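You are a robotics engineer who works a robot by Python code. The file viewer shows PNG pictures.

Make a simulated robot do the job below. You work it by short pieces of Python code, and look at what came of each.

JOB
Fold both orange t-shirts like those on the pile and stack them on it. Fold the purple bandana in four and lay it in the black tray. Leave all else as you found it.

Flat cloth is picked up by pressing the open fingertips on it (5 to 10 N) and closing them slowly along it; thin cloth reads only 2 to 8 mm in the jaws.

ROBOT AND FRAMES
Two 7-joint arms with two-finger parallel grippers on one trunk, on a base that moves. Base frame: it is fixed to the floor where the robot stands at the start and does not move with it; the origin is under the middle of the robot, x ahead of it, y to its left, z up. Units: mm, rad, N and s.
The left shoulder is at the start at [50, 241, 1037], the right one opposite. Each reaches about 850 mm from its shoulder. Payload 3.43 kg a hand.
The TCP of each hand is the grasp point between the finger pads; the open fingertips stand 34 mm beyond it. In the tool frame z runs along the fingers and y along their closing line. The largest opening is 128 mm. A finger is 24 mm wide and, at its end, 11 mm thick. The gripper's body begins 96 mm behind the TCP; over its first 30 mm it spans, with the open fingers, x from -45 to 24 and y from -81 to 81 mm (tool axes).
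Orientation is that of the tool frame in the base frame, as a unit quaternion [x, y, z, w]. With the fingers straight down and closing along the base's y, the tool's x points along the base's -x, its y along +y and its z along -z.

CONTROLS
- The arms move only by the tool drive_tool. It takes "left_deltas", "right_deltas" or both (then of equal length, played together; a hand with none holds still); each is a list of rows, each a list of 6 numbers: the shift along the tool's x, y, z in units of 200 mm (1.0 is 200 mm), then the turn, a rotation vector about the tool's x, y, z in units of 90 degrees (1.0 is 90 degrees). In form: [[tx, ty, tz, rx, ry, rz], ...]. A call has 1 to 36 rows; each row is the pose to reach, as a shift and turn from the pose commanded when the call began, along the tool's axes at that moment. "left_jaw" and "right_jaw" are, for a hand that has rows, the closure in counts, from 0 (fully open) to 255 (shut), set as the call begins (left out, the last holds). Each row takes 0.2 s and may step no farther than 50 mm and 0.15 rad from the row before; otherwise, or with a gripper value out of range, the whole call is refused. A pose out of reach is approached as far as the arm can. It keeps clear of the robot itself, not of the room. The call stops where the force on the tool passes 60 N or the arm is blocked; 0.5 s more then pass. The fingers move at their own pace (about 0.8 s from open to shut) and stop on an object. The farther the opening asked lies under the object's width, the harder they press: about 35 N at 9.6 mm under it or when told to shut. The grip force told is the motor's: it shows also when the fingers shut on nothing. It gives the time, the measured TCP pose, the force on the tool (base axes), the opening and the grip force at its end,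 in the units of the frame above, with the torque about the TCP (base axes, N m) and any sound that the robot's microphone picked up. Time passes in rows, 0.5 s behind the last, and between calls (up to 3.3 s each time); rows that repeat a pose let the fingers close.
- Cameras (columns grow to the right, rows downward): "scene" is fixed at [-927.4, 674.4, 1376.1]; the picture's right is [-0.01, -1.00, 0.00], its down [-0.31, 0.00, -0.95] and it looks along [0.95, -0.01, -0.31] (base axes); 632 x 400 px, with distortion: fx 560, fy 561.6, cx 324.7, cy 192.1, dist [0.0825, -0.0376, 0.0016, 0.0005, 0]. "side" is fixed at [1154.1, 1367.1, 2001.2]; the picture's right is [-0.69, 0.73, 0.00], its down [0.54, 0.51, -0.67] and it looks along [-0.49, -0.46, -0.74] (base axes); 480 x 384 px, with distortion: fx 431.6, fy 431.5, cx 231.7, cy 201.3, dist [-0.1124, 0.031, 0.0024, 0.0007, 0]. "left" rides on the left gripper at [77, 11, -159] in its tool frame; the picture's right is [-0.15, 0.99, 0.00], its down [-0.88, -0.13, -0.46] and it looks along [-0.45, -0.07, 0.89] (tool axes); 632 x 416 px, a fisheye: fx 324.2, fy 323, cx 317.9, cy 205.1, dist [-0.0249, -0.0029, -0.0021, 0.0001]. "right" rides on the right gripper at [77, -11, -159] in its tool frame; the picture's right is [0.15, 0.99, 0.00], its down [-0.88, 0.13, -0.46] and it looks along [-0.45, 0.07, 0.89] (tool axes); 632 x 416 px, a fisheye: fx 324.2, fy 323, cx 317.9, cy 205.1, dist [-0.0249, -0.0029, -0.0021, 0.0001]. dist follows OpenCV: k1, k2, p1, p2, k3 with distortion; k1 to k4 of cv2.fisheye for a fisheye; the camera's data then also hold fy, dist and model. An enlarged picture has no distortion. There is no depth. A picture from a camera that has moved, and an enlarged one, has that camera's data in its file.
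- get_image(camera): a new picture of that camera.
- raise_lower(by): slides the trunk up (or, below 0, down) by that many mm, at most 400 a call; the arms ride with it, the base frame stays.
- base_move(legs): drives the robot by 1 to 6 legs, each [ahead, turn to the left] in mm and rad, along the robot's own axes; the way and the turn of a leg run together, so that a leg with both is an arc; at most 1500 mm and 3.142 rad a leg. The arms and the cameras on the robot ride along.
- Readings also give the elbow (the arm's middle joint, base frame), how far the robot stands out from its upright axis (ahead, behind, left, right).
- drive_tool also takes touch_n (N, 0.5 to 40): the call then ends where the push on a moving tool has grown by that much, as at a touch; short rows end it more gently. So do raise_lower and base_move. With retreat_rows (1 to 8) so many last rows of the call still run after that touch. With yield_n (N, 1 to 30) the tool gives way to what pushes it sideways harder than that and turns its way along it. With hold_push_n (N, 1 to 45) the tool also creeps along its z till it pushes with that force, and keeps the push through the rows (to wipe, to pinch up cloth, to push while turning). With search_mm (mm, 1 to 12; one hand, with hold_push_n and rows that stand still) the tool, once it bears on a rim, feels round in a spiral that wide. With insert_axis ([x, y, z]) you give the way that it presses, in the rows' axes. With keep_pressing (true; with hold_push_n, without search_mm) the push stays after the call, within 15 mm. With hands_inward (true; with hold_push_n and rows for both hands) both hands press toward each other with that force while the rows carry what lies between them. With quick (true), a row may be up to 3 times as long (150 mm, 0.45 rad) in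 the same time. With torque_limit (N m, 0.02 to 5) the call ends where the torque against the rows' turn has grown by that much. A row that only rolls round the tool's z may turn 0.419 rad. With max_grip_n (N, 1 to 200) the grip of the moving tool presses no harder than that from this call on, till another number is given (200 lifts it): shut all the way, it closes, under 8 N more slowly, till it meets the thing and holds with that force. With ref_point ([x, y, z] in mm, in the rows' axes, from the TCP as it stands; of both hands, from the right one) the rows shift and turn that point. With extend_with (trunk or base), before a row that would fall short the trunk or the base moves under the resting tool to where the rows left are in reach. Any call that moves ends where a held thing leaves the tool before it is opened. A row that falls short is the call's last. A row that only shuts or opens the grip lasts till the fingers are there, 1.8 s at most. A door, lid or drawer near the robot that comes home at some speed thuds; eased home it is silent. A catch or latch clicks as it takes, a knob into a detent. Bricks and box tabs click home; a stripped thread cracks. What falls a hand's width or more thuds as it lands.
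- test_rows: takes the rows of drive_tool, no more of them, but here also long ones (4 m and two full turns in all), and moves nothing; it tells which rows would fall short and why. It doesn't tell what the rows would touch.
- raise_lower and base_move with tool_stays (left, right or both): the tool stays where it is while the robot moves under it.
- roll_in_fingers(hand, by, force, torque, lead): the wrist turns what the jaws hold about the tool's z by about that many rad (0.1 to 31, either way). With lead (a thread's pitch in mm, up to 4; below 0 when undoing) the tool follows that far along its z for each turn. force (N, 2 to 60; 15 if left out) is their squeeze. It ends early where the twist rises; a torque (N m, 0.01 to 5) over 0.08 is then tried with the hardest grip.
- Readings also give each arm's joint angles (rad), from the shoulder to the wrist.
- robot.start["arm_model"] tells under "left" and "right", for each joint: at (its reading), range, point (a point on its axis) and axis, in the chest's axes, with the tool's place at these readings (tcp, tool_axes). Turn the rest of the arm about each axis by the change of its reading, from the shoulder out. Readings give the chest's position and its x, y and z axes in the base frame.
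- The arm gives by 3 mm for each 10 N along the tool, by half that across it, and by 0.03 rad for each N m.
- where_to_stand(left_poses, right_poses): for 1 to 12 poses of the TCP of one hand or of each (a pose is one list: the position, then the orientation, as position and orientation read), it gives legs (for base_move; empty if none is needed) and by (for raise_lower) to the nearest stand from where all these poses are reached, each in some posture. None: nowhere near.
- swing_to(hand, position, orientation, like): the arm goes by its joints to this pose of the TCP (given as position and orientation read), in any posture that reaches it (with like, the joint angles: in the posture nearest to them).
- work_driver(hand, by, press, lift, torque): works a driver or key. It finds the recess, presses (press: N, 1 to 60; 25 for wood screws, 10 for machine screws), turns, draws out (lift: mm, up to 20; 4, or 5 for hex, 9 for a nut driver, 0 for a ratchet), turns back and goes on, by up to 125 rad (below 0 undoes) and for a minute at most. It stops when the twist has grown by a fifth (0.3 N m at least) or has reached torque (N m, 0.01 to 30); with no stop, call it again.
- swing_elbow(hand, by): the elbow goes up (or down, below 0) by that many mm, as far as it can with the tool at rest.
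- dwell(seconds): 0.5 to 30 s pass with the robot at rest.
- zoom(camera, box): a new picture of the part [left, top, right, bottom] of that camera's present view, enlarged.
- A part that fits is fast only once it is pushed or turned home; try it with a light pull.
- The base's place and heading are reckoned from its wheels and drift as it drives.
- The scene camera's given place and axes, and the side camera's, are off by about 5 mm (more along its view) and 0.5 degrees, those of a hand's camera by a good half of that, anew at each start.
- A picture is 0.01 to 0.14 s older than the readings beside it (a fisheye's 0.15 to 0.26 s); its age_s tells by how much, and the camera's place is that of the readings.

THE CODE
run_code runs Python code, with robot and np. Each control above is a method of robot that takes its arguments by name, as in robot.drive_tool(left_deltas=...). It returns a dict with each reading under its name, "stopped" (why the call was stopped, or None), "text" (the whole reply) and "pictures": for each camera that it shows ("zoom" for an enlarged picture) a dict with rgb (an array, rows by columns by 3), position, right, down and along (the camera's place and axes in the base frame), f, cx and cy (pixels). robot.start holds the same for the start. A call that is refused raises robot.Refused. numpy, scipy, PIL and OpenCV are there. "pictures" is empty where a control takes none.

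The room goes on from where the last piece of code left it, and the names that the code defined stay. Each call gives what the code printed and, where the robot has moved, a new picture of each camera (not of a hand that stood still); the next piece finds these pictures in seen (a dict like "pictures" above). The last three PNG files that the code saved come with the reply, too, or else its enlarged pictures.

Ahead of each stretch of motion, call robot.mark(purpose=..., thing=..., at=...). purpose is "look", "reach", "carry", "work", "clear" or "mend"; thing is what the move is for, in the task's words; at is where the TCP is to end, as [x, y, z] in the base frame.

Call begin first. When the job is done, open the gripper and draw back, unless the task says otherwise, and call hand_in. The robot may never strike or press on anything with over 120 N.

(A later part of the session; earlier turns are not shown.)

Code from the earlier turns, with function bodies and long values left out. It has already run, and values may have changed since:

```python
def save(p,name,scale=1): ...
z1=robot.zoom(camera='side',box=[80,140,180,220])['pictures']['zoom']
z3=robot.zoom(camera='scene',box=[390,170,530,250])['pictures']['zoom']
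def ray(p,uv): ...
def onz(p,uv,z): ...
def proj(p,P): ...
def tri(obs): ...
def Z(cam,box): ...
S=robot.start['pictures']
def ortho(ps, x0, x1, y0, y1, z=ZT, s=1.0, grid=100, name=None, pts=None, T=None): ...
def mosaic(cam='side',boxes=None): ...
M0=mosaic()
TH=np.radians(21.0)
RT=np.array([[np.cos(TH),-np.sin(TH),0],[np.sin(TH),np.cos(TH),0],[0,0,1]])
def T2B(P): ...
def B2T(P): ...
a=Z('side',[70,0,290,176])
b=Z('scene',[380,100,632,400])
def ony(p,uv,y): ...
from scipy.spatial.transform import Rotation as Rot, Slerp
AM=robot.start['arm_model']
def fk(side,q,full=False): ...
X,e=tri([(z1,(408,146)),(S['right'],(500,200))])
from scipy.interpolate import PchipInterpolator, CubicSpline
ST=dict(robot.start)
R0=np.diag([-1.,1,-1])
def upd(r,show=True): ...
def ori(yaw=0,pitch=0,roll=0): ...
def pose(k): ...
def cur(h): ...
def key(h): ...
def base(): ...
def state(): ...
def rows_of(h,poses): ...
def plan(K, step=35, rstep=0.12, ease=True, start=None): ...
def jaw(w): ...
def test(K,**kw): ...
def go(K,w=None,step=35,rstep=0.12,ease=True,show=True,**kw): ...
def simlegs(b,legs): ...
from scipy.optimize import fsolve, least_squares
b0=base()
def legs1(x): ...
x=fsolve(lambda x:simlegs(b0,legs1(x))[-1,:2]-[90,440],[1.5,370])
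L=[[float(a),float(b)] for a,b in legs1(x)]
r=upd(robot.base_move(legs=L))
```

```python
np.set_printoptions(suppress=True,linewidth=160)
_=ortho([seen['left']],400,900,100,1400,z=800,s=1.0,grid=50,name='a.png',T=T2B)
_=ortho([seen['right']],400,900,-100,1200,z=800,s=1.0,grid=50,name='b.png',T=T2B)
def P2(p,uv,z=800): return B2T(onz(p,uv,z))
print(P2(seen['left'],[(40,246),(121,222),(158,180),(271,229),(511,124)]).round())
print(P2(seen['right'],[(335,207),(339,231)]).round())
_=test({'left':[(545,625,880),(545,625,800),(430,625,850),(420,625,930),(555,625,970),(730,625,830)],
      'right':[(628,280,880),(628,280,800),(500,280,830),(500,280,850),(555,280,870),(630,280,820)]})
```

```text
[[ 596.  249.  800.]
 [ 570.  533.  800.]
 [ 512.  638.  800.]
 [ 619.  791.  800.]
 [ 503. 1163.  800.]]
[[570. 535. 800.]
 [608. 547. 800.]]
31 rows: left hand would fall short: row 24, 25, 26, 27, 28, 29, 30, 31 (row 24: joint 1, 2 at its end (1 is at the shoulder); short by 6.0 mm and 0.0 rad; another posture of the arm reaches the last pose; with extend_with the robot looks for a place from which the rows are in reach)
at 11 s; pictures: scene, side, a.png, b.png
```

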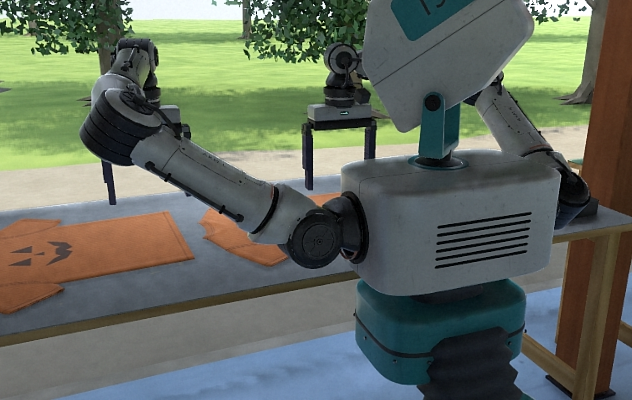

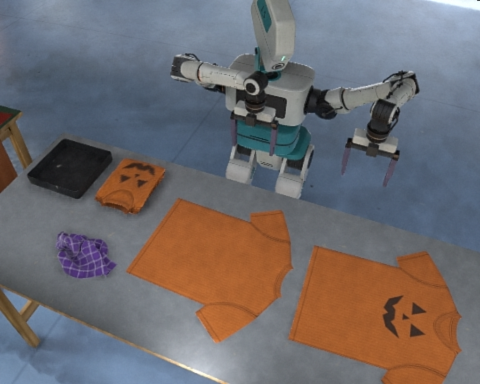

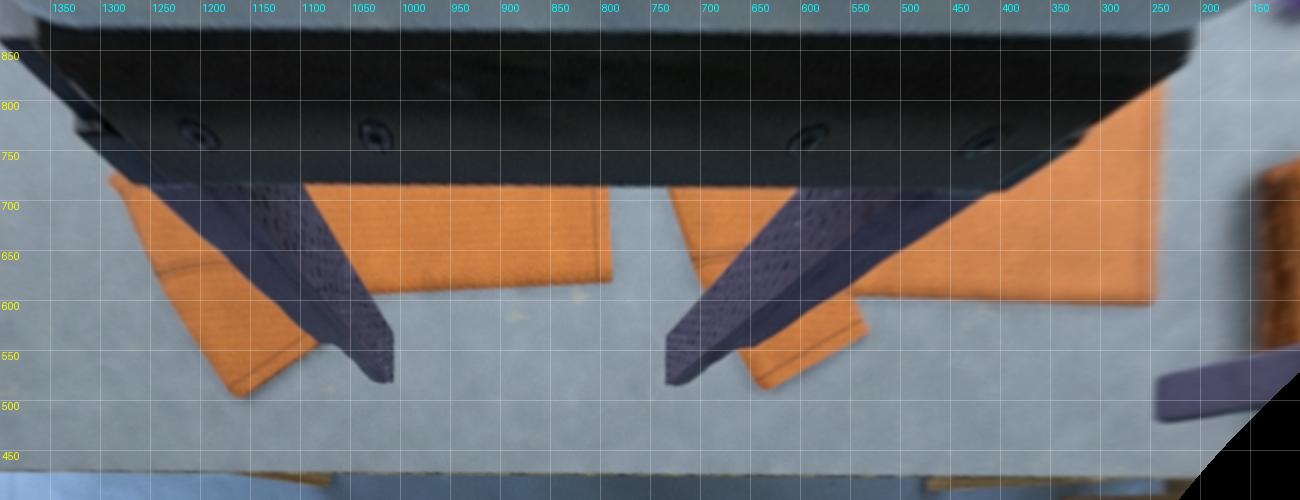

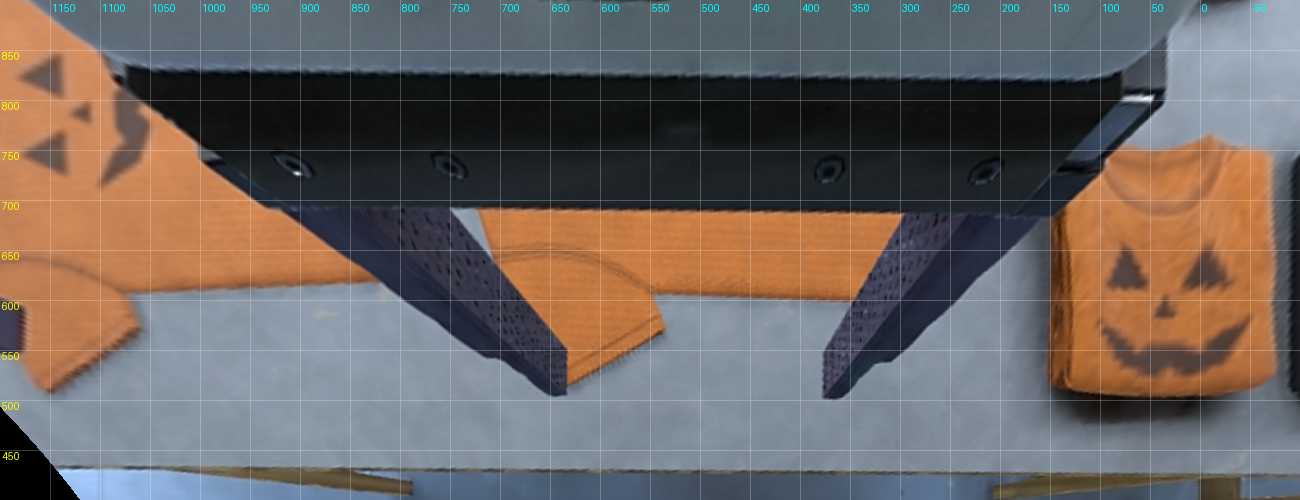

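```python
def chest_pose(b=None,cz=None):
    if b is None: return np.array(ST['chest position'],float),np.array(ST['chest axes'],float).T
    return T2B([b[0],b[1],cz or ST['chest position'][2]]),Rot.from_euler('z',TH+np.radians(b[2])).as_matrix()
_AX={h:np.array(AM[h]['axis'])/np.linalg.norm(AM[h]['axis'],axis=1,keepdims=True) for h in AM}
_K={h:[np.array([[0,-a[2],a[1]],[a[2],0,-a[0]],[-a[1],a[0],0]]) for a in _AX[h]] for h in AM}
def fkj(h,q):
    m=AM[h];R=np.eye(3);t=np.zeros(3);pts=[];axs=[]
    for i in range(7):
        pt=np.array(m['point'][i]);pts.append(R@pt+t);axs.append(R@_AX[h][i])
        a=q[i]-m['at'][i];K=_K[h][i];Ri=np.eye(3)+np.sin(a)*K+(1-np.cos(a))*K@K
        t=R@(pt-Ri@pt)+t;R=R@Ri
    p=R@np.array(m['tcp'])+t;Rt=R@np.array(m['tool_axes']).T;pts=np.array(pts);axs=np.array(axs)
    return p,Rt,pts,np.vstack([np.cross(axs,p-pts).T,200*axs.T])
def ik(h,k,q0,b=None,cz=None,margin=0.03):
    c,Rc=chest_pose(b,cz);p,R=pose(k) if not isinstance(k[1],np.ndarray) else k;p=Rc.T@(p-c);R=Rc.T@R
    rg=np.array(AM[h]['range']);lo=rg[:,0]+margin;hi=rg[:,1]-margin;q0=np.clip(q0,lo+1e-4,hi-1e-4)
    def f(q):
        pp,RR,_,_=fkj(h,q);return np.r_[pp-p,200*Rot.from_matrix(RR@R.T).as_rotvec(),1.0*(q-q0)]
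    def J(q): return np.vstack([fkj(h,q)[3],np.eye(7)])
    s=least_squares(f,q0,J,bounds=(lo,hi),max_nfev=60)
    return s.x,float(np.linalg.norm(s.fun[:6]))
rng=np.random.default_rng(0)
for h,k in (('left',(535,620,880)),('right',(612,278,880))):
    rg=np.array(AM[h]['range']);out=[]
    for i in range(40):
        q,e=ik(h,k,rng.uniform(rg[:,0],rg[:,1]))
        if e<1: out.append(np.r_[q,fkj(h,q)[2][3]])
    out=np.array(out);print(h);print(out[np.argsort(out[:,-1])].round(2))
```

```text
left
[[  1.52   0.65  -1.13   1.73   1.59  -1.98   1.08 308.1  413.85  -5.91]
 [  1.52   0.65  -1.13   1.73   1.59  -1.98   1.08 308.11 413.84  -5.87]
 [  1.52   0.65  -1.13   1.73   1.59  -1.98   1.08 308.11 413.84  -5.87]
 [  1.52   0.65  -1.13   1.73   1.59  -1.98   1.08 308.11 413.84  -5.87]
 [  1.58   0.67  -1.22   1.73  -1.5    1.92  -2.06 304.59 418.84   9.42]
 [  1.71   0.7   -1.4    1.73   1.72  -1.81   1.07 297.37 424.97  38.71]
 [  1.86   0.7   -1.6    1.73   1.82  -1.69   1.04 288.48 426.83  71.6 ]
 [  1.93   0.7   -1.69   1.73  -1.28   1.64  -2.11 284.53 426.05  85.36]
 [ -1.08   2.46   1.29   1.73   1.94  -1.55   1.   276.16 421.52 113.14]
 [ -0.96   2.5    1.11   1.73  -1.1    1.44  -2.19 266.82 412.54 141.75]
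 [ -0.88   2.54   1.     1.73   2.11  -1.38   0.92 260.27 403.87 160.59]
 [ -0.88   2.54   1.     1.73  -1.04   1.38  -2.23 260.21 403.87 160.67]
 [ -0.88   2.54   1.     1.73  -1.04   1.38  -2.23 260.19 403.87 160.69]]
right
[[   1.53    0.44   -1.12    1.33   -1.72    1.98   -2.29  338.52 -356.34   -3.13]
 [   1.53    0.44   -1.12    1.33    1.42   -1.98    0.85  338.49 -356.4    -3.06]
 [   1.53    0.44   -1.12    1.33    1.42   -1.98    0.85  338.5  -356.39   -3.05]
 [   1.53    0.44   -1.12    1.33    1.42   -1.98    0.85  338.5  -356.39   -3.05]
 [   1.53    0.44   -1.12    1.33    1.42   -1.98    0.85  338.5  -356.38   -3.03]
 [   1.86    0.49   -1.67    1.33   -1.33    1.67   -2.31  321.7  -369.69   78.6 ]
 [   1.88    0.49   -1.71    1.33    1.83   -1.65    0.83  320.28 -369.1    84.25]
 [   1.92    0.48   -1.77    1.33    1.88   -1.62    0.82  317.89 -367.68   93.52]
 [   1.93    0.48   -1.79    1.33   -1.25    1.61   -2.33  317.24 -367.2    95.98]
 [   2.      0.46   -1.9     1.33    1.97   -1.54    0.79  312.5  -362.74  113.26]
 [   2.06    0.44   -2.01    1.33   -1.09    1.49   -2.38  308.01 -357.08  128.5 ]
 [   2.09    0.43   -2.06    1.33   -1.05    1.46   -2.39  305.67 -353.54  136.1 ]
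 [   2.14    0.4    -2.14    1.33    2.16   -1.42    0.72  301.93 -347.24  147.64]
 [   2.24    0.33   -2.34    1.33   -0.81    1.32   -2.5   292.32 -327.01  174.46]
 [   2.26    0.31   -2.38    1.33   -0.77    1.3    -2.52  290.32 -321.96  179.55]]
at 11 s; pictures: none, as the robot has not moved
```

```python
def mark(purpose,thing,k): robot.mark(purpose=purpose,thing=thing,at=[float(v) for v in pose(k)[0]])
def swing(h,k,like):
    p,R=pose(k)
    return upd(robot.swing_to(hand=h,position=[float(v) for v in p],orientation=[float(v) for v in Rot.from_matrix(R).as_quat()],like=[float(v) for v in like]))
kl=(538,620,900,0);kr=(612,278,900,0)
ql,_=ik('left',kl,[1.95,0.7,-1.7,1.73,1.87,-1.66,1.03]);qr,_=ik('right',kr,[2.0,0.48,-1.8,1.33,1.9,-1.6,0.8])
for h,q in(('left',ql),('right',qr)):
    q0=np.array(ST[h+'_joint angles']);print(h,q.round(2))
    for s in np.linspace(0,1,6):
        p,R,pts,_=fkj(h,q0+s*(q-q0));print(p.round(),R[:,2].round(2),pts[3].round())
for h,k,q in(('right',kr,qr),('left',kl,ql)):
    mark('reach','orange t-shirt',k)
    try: swing(h,k,q)
    except robot.Refused as e: print('refused',h,e)
```

```text
left [ 1.97  0.69 -1.68  1.69  1.89 -1.68  1.01]
[380. 446.  10.] [-0. -0. -1.] [ 93. 493. 177.]
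[348. 496. -52.] [ 0.07 -0.24 -0.97] [ 43. 537.  93.]
[ 372.  451. -123.] [ 0.06 -0.45 -0.89] [ 68. 551.   6.]
[ 419.  344. -148.] [-0.04 -0.52 -0.85] [149. 534. -33.]
[ 447.  236. -132.] [-0.11 -0.36 -0.92] [238. 488.   1.]
[ 459.  181. -103.] [ 0.  0. -1.] [284. 422.  95.]
right [ 1.98  0.47 -1.8   1.3   1.93 -1.63  0.8 ]
[369.  54.  -1.] [ 0.  0. -1.] [ 300. -235.  185.]
[339. 188.  79.] [-0.31  0.73 -0.62] [ 308. -261.  172.]
[465. 212. 212.] [0.07 1.   0.02] [ 314. -287.  158.]
[656.  94. 193.] [0.73 0.68 0.02] [ 317. -313.  142.]
[693. -63.  18.] [ 0.76  0.21 -0.61] [ 317. -338.  126.]
[ 535. -161. -103.] [ 0.  0. -1.] [ 314. -363.  109.]
t 16.0 stopped None base [ 77.7 440.1  -0.5] chest z 1037.5
  left [ 461.5  885.3 1013.9   -0.4   -0.1    0. ] F [-1.8, 0.9, -0.3] w 128.1 g 0.0 q [-0.136, 2.168, 0.398, 1.566, 2.173, -1.77, 0.218]
  right [611.4 277.8 899.7  -0.    0.1   0.1] F [1.4, 0.4, 0.0] w 128.1 g 0.0 q [1.943, 0.476, -1.744, 1.311, 1.887, -1.655, 0.812]
t 20.4 stopped None base [ 77.7 440.1  -0.5] chest z 1037.2
  left [538.4 620.7 900.1  -0.    0.    0.1] F [-0.4, 0.1, -0.6] w 128.1 g 0.1 q [1.922, 0.689, -1.621, 1.691, 1.861, -1.712, 1.023]
  right [611.7 278.  899.8  -0.    0.2   0.1] F [-0.4, 0.1, 0.2] w 128.1 g 0.0 q [1.941, 0.476, -1.74, 1.309, 1.885, -1.656, 0.812]
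at 20 s; pictures: scene, right, left, side
```

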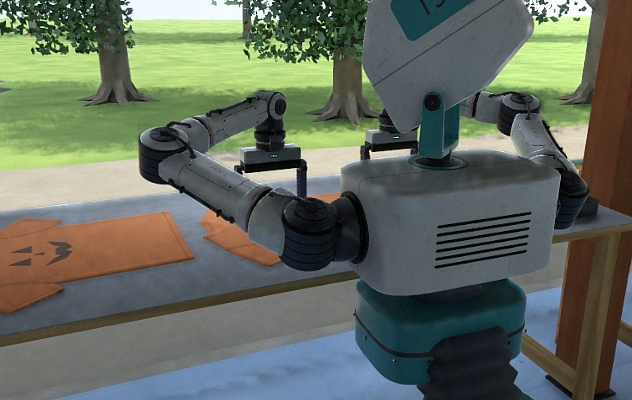

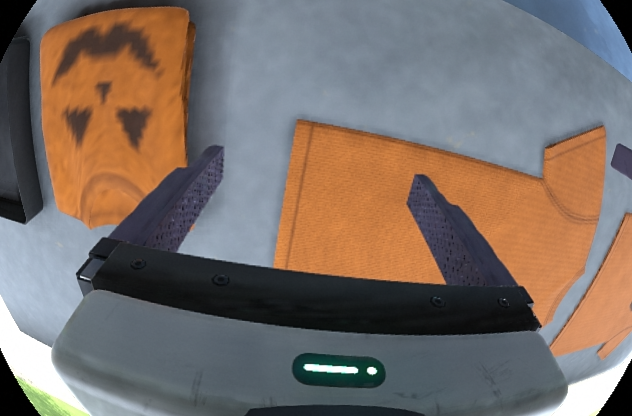

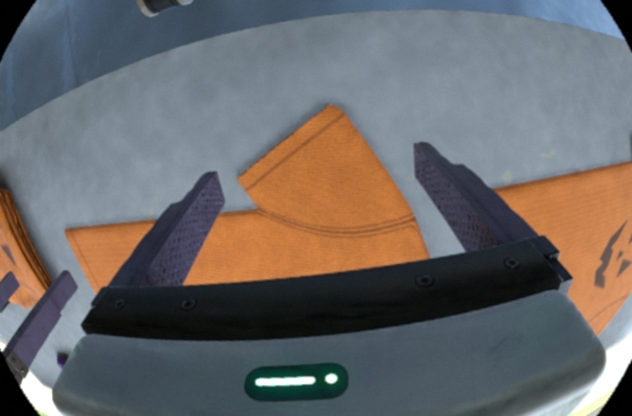

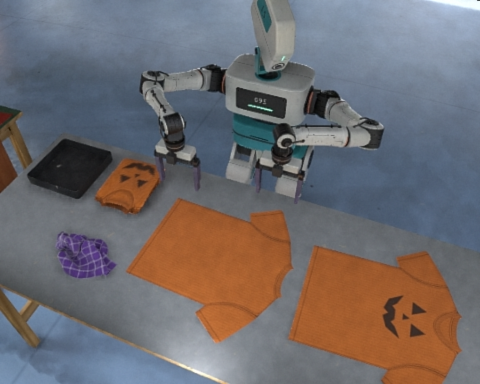

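```python
def TT(obs):
    X,e=tri(obs);return B2T(X).round(1),np.round(e,1)
print(TT([(seen['right'],(297,119)),(seen['left'],(65,229))]))
print(TT([(seen['right'],(543,148)),(seen['left'],(238,178))]))
print(TT([(seen['right'],(542,178)),(seen['left'],(259,209))]))
_=ortho([seen['left']],450,750,450,800,z=800,s=2,grid=50,name='a.png',T=T2B)
_=ortho([seen['right']],450,750,100,450,z=800,s=2,grid=50,name='b.png',T=T2B)
```

```text
(array([596.8, 256.4, 800.2]), array([1.2, 1.2]))
(array([572.6, 534.4, 794.7]), array([1.9, 1.9]))
(array([608.9, 548.4, 796.4]), array([1., 1.]))
at 20 s; pictures: a.png, b.png
```

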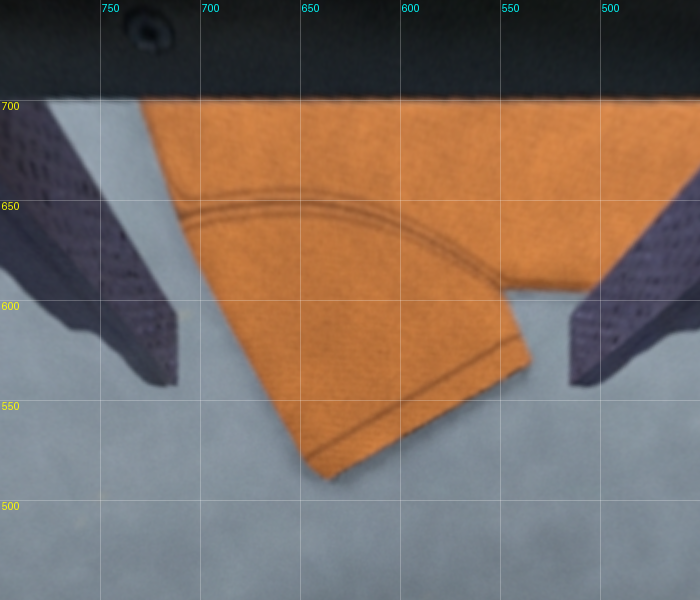

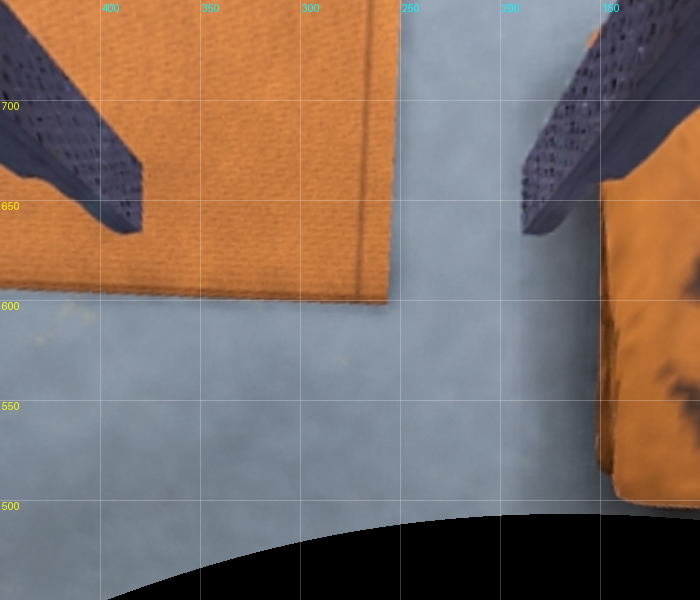

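```python
gl=(536,621,806,28);gr=(611,286,806,-2)
mark('reach','orange t-shirt',gl)
r=go({'left':[gl],'right':[gr]},w=40,step=25,rstep=0.1)
def still(hs,n,w=None,show=True,**kw):
    a={h+'_deltas':[[0.]*6]*n for h in hs}
    if w is not None:
        for h in hs:a[h+'_jaw']=jaw(w)
    return upd(robot.drive_tool(**a,**kw),show)
BOTH=('left','right')
r=still(BOTH,5,hold_push_n=7);print(r['text'])
```

```text
t 22.2 stopped None base [ 77.7 440.1  -0.5] chest z 1037.3
  left [535.9 620.3 806.1  28.    0.1  -0. ] F [-0.6, 1.3, 1.3] w 40.2 g 0.1 q [1.799, 0.723, -1.742, 1.791, 1.731, -1.513, 1.545]
  right [610.3 285.7 806.2  -1.7  -0.5   0.1] F [-0.5, 0.1, 1.0] w 39.9 g 0.0 q [1.784, 0.489, -1.778, 1.386, 1.78, -1.504, 0.894]
t 23.5 stopped None base [ 77.7 440.1  -0.5] chest z 1037.4
  left [536.  619.9 802.4  27.9   0.2  -0.4] F [-0.2, 2.5, 6.6] w 39.9 g 0.1 q [1.789, 0.724, -1.744, 1.794, 1.721, -1.504, 1.545]
  right [610.6 286.  802.8  -2.2  -0.    0. ] F [-0.4, -0.1, 8.3] w 39.9 g 0.7 q [1.777, 0.49, -1.78, 1.391, 1.772, -1.496, 0.906]
time_s: 23.5
left_position: [278.0, 770.9, 836.4]
left_orientation: [-0.414, 0.91, -0.002, 0.003]
left_wrist_force: [-0.2, 2.5, 6.6]
left_mean force: [-0.4, 1.83, 3.34]
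left_moment: [-0.26, 0.13, -0.23]
left_grip_width: 39.9
left_finger_force: 0.1
left_joint angles: [1.789, 0.724, -1.744, 1.794, 1.721, -1.504, 1.545]
left_elbow: [34.0, 947.0, 1087.0]
right_position: [467.6, 485.8, 836.8]
right_orientation: [-0.163, 0.987, 0.0, 0.0]
right_wrist_force: [-0.4, -0.1, 8.3]
right_mean force: [-1.33, -0.27, 4.14]
right_moment: [-0.1, -0.01, 0.06]
right_grip_width: 39.9
right_finger_force: 0.7
right_joint angles: [1.777, 0.49, -1.78, 1.391, 1.772, -1.496, 0.906]
right_elbow: [351.0, 210.0, 1091.0]
left joints allow a turn about the tool's z of: [4.538, -1.396]
right joints allow a turn about the tool's z of: [2.094, -3.84]
trunk travel left (down, up): [-208.0, 193.0]
robot x, y, heading: [-85.2, 438.7, 0.358]
stands out: [580.0, 280.0, 500.0, 440.0]
chest position: [-86.4, 440.3, 1037.4]
chest axes: [[0.9359, 0.3523, 0.0009], [-0.3523, 0.9359, 0.0], [-0.0008, -0.0003, 1.0]]
at 24 s; pictures: scene, right, left, side
```

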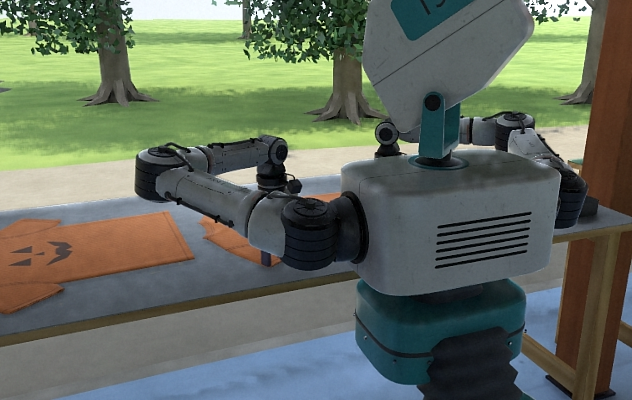

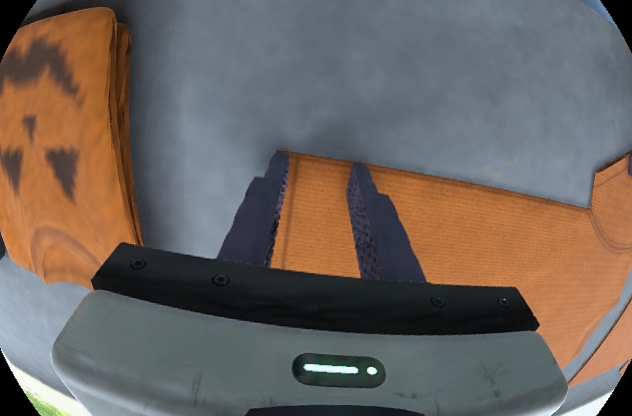

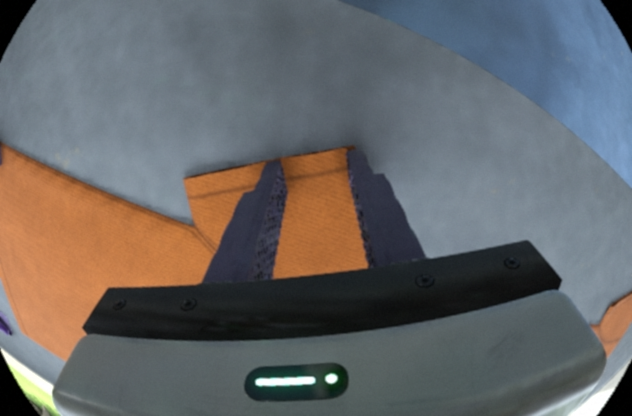

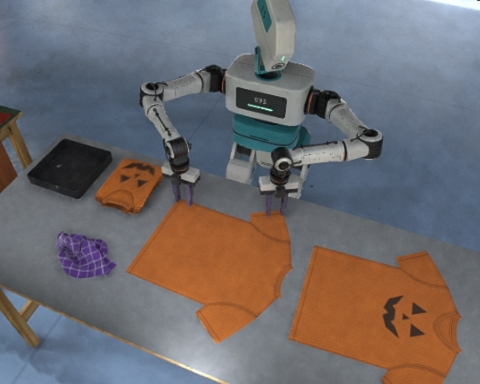

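```python
r=still(BOTH,6,w=0,hold_push_n=7,max_grip_n=30)
a=Z('left',[240,110,400,230]);b=Z('right',[240,110,400,230])
```

```text
t 26.3 stopped None base [ 77.7 440.1  -0.5] chest z 1037.3
  left [536.1 618.7 802.5  27.7   0.1  -0.2] F [1.0, 0.4, 7.1] w 3.6 g 34.9 q [1.787, 0.719, -1.742, 1.789, 1.724, -1.508, 1.541]
  right [610.6 286.4 803.   -2.   -0.1  -0.1] F [-1.9, 0.8, 6.7] w 3.3 g 34.7 q [1.775, 0.487, -1.777, 1.386, 1.77, -1.501, 0.902]
at 26 s; pictures: scene, right, left, side, 036_zoom.png, 037_zoom.png
```

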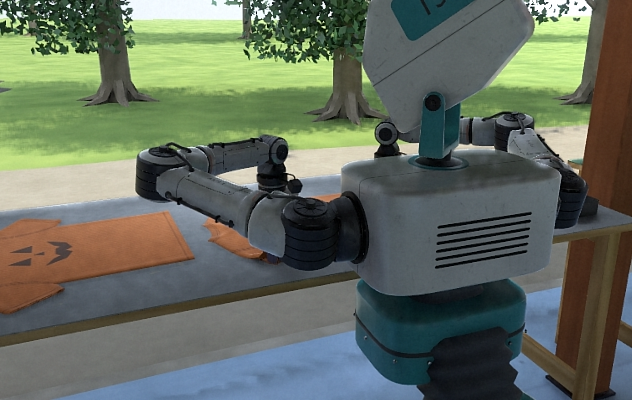

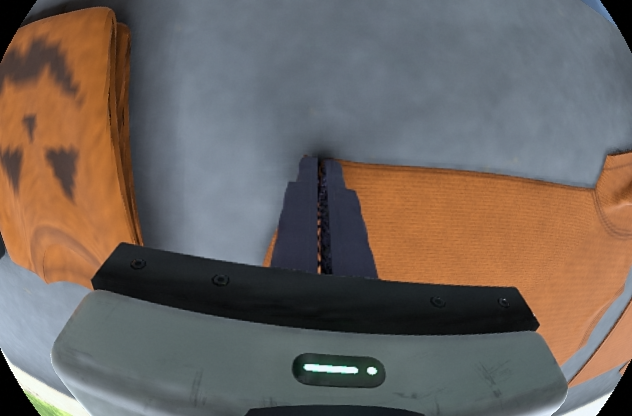

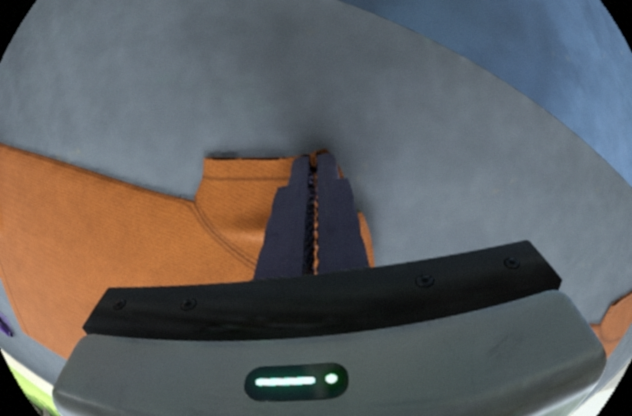

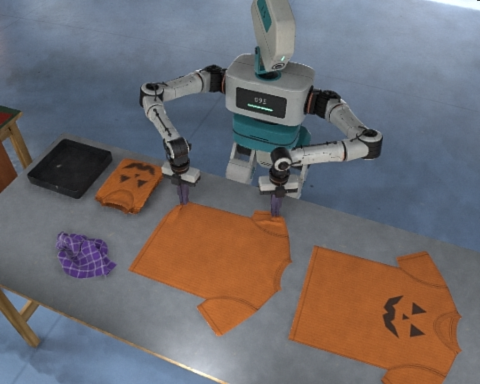

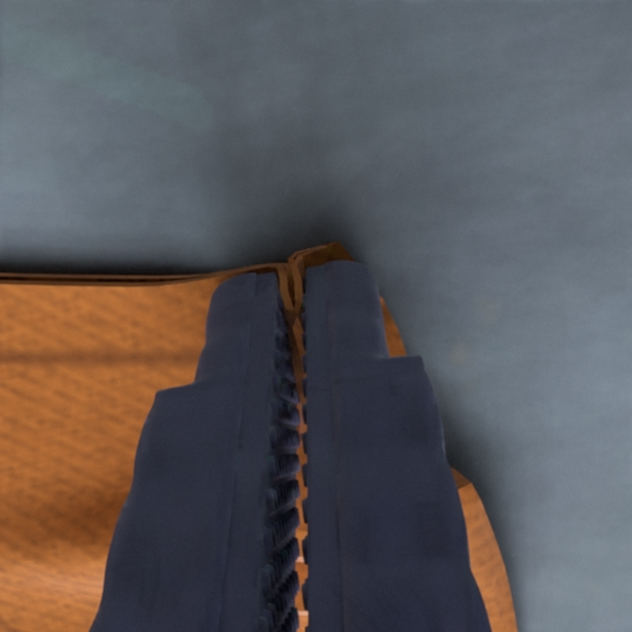

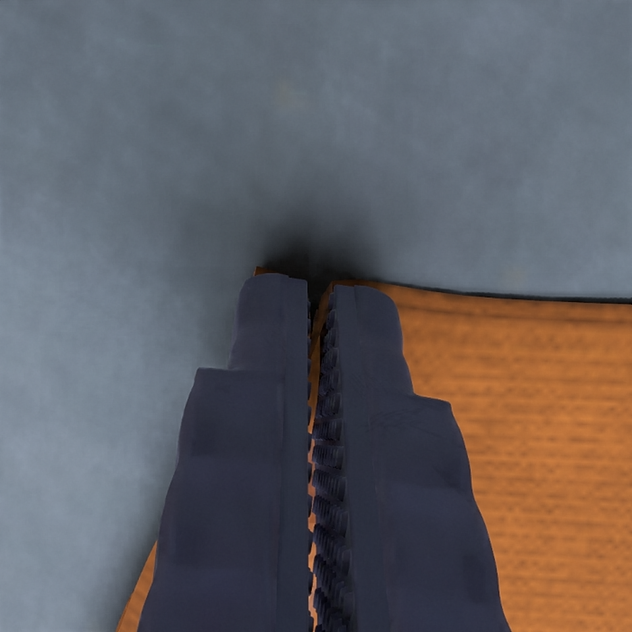

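```python
OFF=np.array([13.,-2,0])  # side-map = odometry + OFF
def TS(P): return T2B(np.asarray(P,float)+OFF)
def top(u0,u1,v0,v1,z=801,s=1.4,name='top.png',grid=50,pts=None):
    p=robot.get_image(camera='side')['pictures']['side']
    ps=[p]
    um=np.linspace(u0,u1,3);vm=np.linspace(v0,v1,3)
    for i in range(2):
        for j in range(2):
            c=proj(p,TS([[um[i+a],vm[j+b],z] for a in(0,1) for b in (0,1)]))
            l,t=np.maximum(c.min(0)-3,0);r_,b_=np.minimum(c.max(0)+3,[480,384])
            if r_-l>15 and b_-t>15: ps.append(Z('side',[int(l),int(t),int(r_),int(b_)]))
    return ortho(ps,u0,u1,v0,v1,z=z,s=s,grid=grid,name=name,T=TS,pts=pts)
_=top(400,1120,150,820)
```

```text
at 26 s; pictures: top.png
```

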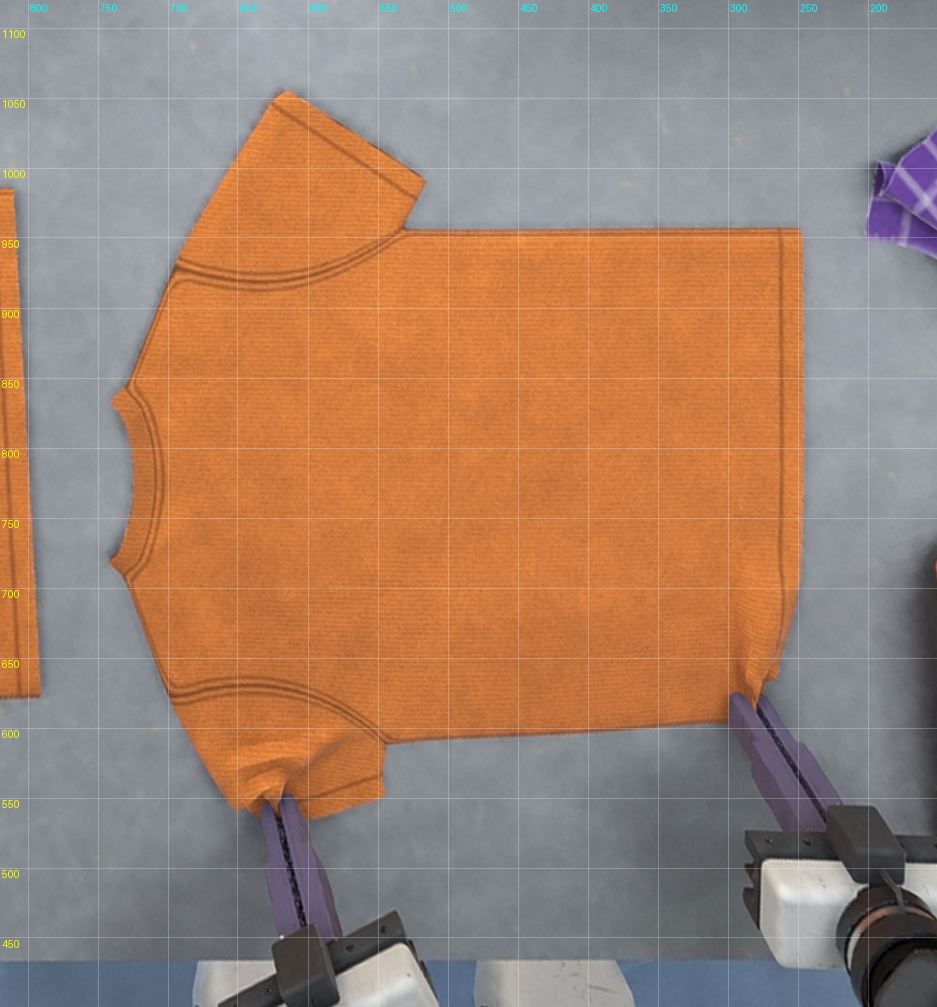

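```python
K={'left':[(515,612,815,28),(440,610,822,28),(378,610,835,28),(415,610,895,20),(490,610,938,8)],
   'right':[(603,296,811,0),(530,298,813,0),(466,298,817,0),(482,298,842,0),(515,298,860,0)]}
_=test(K)
mark('work','orange t-shirt',K['left'][-1])
r=go(K,step=25)
_=top(380,1000,150,820)
```

```text
11 rows: every row is in reach
t 29.7 stopped None base [ 77.7 440.1  -0.5] chest z 1036.8
  left [489.6 610.9 934.7   8.5  -0.2   0.1] F [-0.6, -0.1, -0.1] w 3.3 g 35.2 q [1.983, 0.719, -1.543, 1.826, 1.955, -1.78, 1.304]
  right [515.5 297.1 857.   -0.2  -0.1   0. ] F [-1.1, -0.5, 1.9] w 3.3 g 35.0 q [1.915, 0.628, -1.717, 1.794, 1.855, -1.569, 1.143]
at 30 s; pictures: scene, right, left, side, top.png
```

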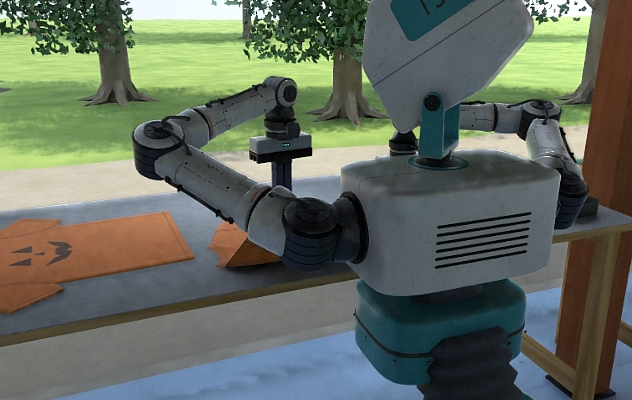

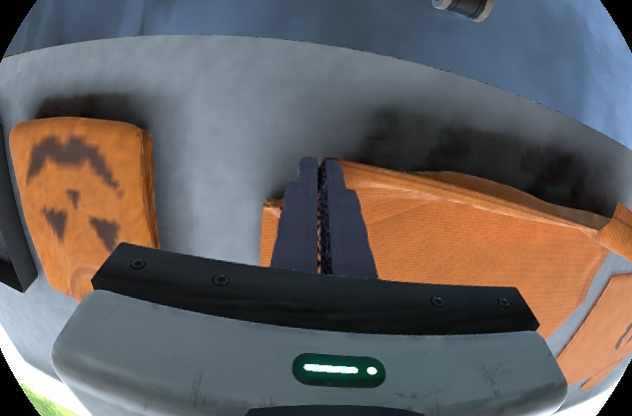

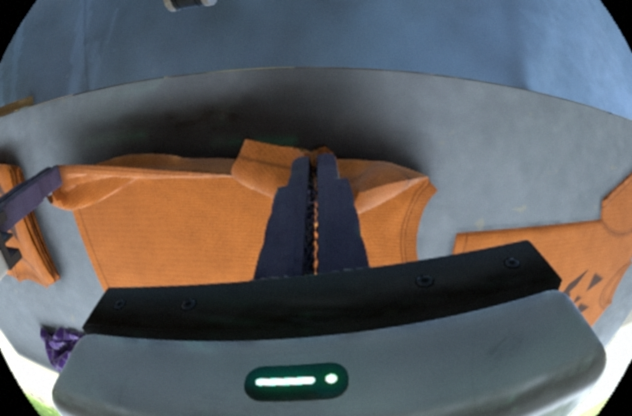

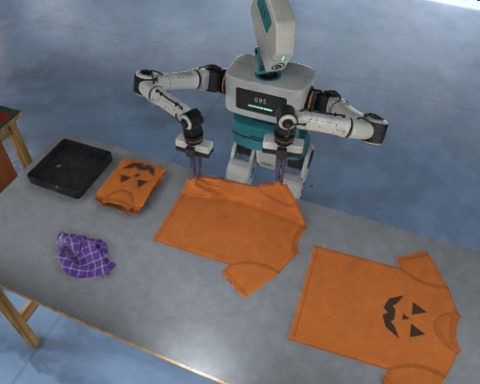

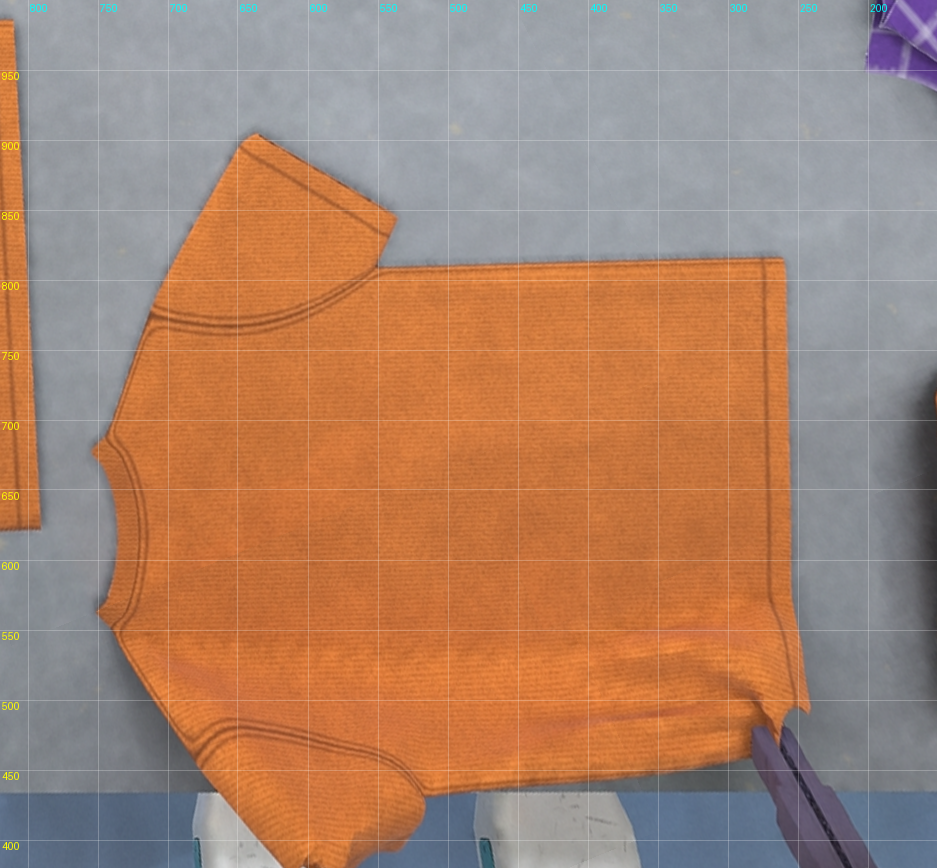

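```python
a=Z('side',[170,160,230,208]);b=Z('side',[250,165,310,213]);c=Z('scene',[200,210,290,275])
```

```text
at 30 s; pictures: 052_zoom.png, 053_zoom.png, 054_zoom.png
```

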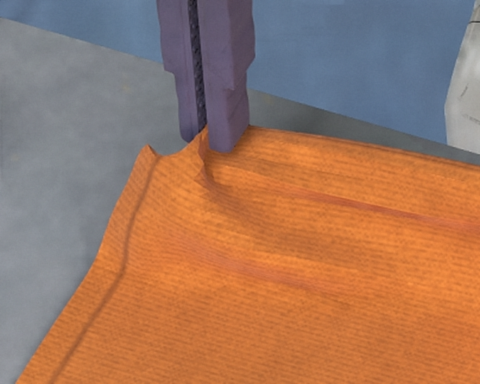

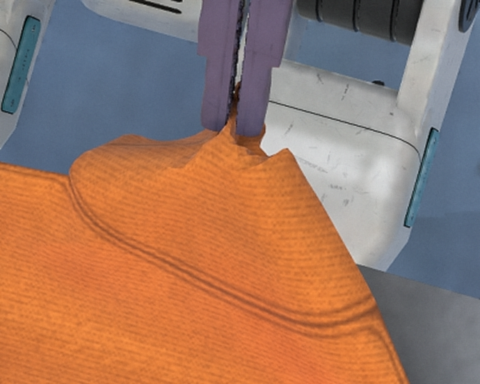

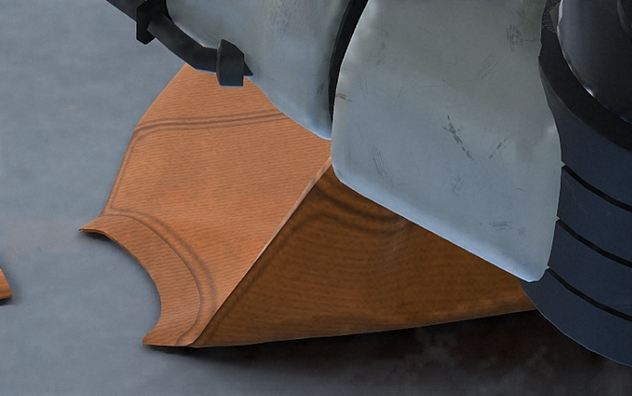

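```python
def track(h,ks,b=None,cz=None,q0=None,verbose=True):
    q=np.array(ST[h+'_joint angles']) if q0 is None else np.array(q0);worst=0
    for k in ks:
        q,e=ik(h,k,q,b,cz);worst=max(worst,e)
        if verbose: print(h,k,'err',round(e,1),q.round(2),'elbow',fkj(h,q)[2][3].round())
    return q,worst
track('left',[(490,610,935,8),(580,610,930,0,-20),(640,610,880,0,-30),(668,612,818,0,-35),(668,612,818,0,-45)],b=(228,440,0))
track('right',[(515,297,857),(550,298,857,0,-20),(575,298,840,0,-35),(590,298,818,0,-45),(590,298,818,0,-55)],b=(228,440,0))
```

```text
left (490, 610, 935, 8) err 0.0 [ 2.13  0.87 -1.45  2.32  2.21 -1.71  1.66] elbow [232. 464. 116.]
left (580, 610, 930, 0, -20) err 0.0 [ 1.9   0.68 -1.54  1.73  2.2  -1.92  1.17] elbow [290. 420.  84.]
left (640, 610, 880, 0, -30) err 0.0 [ 1.78  0.5  -1.66  1.31  2.15 -1.98  0.9 ] elbow [326. 372.  56.]
left (668, 612, 818, 0, -35) err 0.0 [ 1.66  0.38 -1.73  1.04  2.09 -1.98  0.72] elbow [345. 337.  22.]
left (668, 612, 818, 0, -45) err 0.1 [ 1.81  0.09 -2.51  0.71  2.73 -1.98  0.35] elbow [355. 257.  56.]
right (515, 297, 857) err 0.0 [ 2.02  0.77 -1.66  2.35  1.96 -1.51  1.55] elbow [ 264. -442.  102.]
right (550, 298, 857, 0, -20) err 0.0 [ 1.87  0.67 -1.69  1.91  2.14 -1.68  1.24] elbow [ 295. -418.   73.]
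right (575, 298, 840, 0, -35) err 0.0 [ 1.73  0.54 -1.72  1.55  2.23 -1.83  1.05] elbow [ 323. -383.   41.]
right (590, 298, 818, 0, -45) err 0.0 [ 1.62  0.42 -1.75  1.28  2.27 -1.95  0.92] elbow [ 340. -351.   12.]
right (590, 298, 818, 0, -55) err 0.0 [ 1.71  0.27 -2.11  1.06  2.55 -1.98  0.7 ] elbow [ 352. -307.   33.]
at 30 s; pictures: none, as the robot has not moved
```

```python
mark('work','orange t-shirt',(672,614,820,0,-32))
r=upd(robot.base_move(legs=[[150,0]],tool_stays='both'))
K={'left':[(570,612,930,3,-15),(635,613,885,0,-28),(672,614,822,0,-32)],
   'right':[(548,297,857,0,-18),(575,297,843,0,-35),(592,296,822,0,-43)]}
t=test(K)
if 'every row' in t['text'] and not r['stopped']:
    r=go(K,step=22)
    _=top(380,1000,150,820)
    save(Z('side',[160,165,230,221]),'a.png');save(Z('side',[235,190,315,254]),'b.png')
```

```text
t 33.8 stopped None base [227.2 440.6   0.1] chest z 1036.4
  left [489.1 610.6 935.2   8.5  -0.2   0.1] F [0.0, 0.2, 0.1] w 3.3 g 35.1 q [2.107, 0.869, -1.424, 2.323, 2.213, -1.721, 1.686]
  right [514.4 297.2 856.8  -0.1  -0.1   0. ] F [1.1, 0.4, 2.2] w 3.3 g 35.6 q [2.004, 0.764, -1.644, 2.346, 1.955, -1.52, 1.555]
9 rows: every row is in reach
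t 37.3 stopped None base [227.2 440.6   0.1] chest z 1036.5
  left [671.7 614.2 822.    0.1 -31.7   0.1] F [-1.5, -0.9, 1.5] w 3.3 g 35.3 q [1.737, 0.408, -1.838, 1.11, 2.152, -1.894, 0.714]
  right [591.7 296.7 822.4  -0.3 -42.8  -0.2] F [-0.8, 1.0, 1.5] w 3.3 g 35.0 q [1.649, 0.435, -1.752, 1.306, 2.258, -1.93, 0.929]
at 38 s; pictures: scene, right, left, side, top.png, a.png, b.png
```

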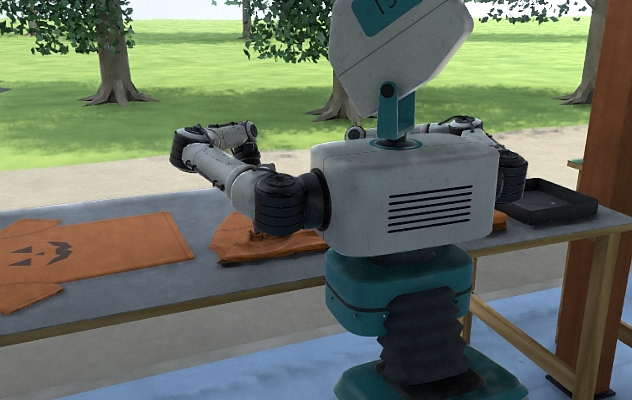

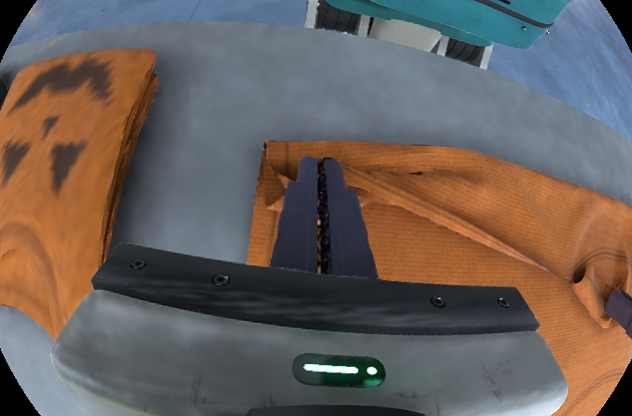

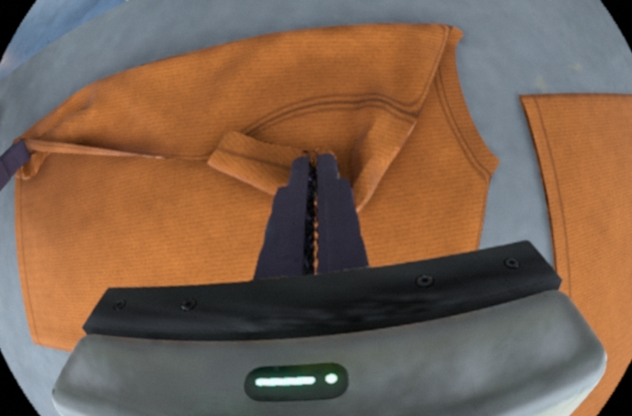

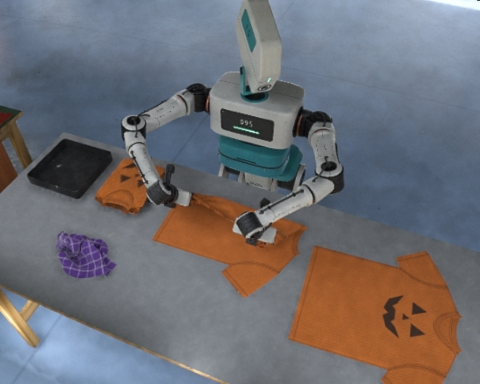

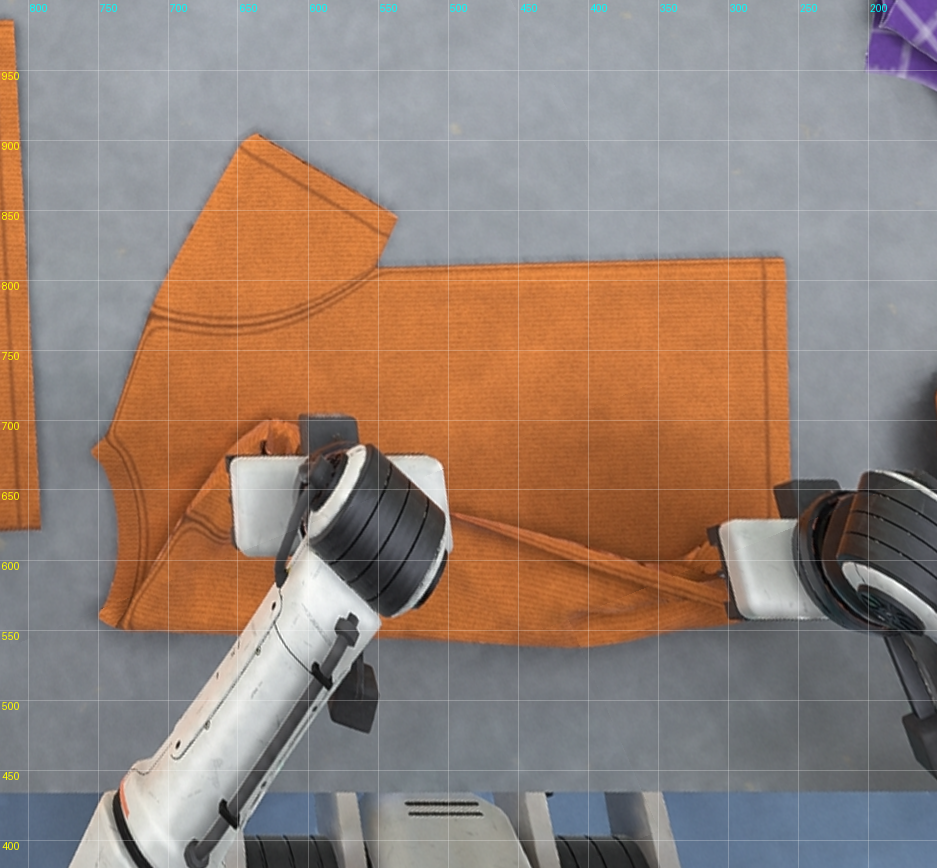

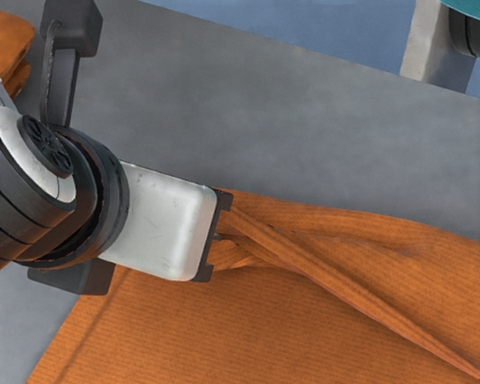

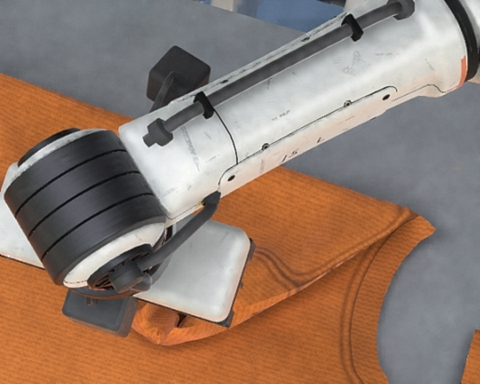

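```python
K={'left':[(648,616,880,0,-32),(605,618,895,0,-32),(625,618,852,0,-40)],
   'right':[(582,296,836,0,-45),(558,296,843,0,-47),(568,296,832,0,-52)]}
t=test(K)
mark('mend','orange t-shirt',K['left'][-1])
if 'every row' in t['text']:
    r=go(K,step=20)
    _=top(380,1000,150,820)
    save(Z('right',[200,90,460,250]),'a.png');save(Z('scene',[200,205,290,275]),'b.png')
```

```text
7 rows: every row is in reach
t 40.0 stopped None base [227.2 440.6   0.1] chest z 1037.1
  left [625.6 617.6 852.    0.1 -40.   -0.1] F [-1.8, -0.4, 0.1] w 3.3 g 34.6 q [1.794, 0.452, -1.899, 1.21, 2.314, -1.955, 0.775]
  right [568.4 295.4 832.2   0.5 -52.    0.3] F [-1.7, 0.9, -0.5] w 3.3 g 35.0 q [1.613, 0.417, -1.77, 1.265, 2.361, -2.009, 0.93]
at 40 s; pictures: scene, right, left, side, top.png, a.png, b.png
```

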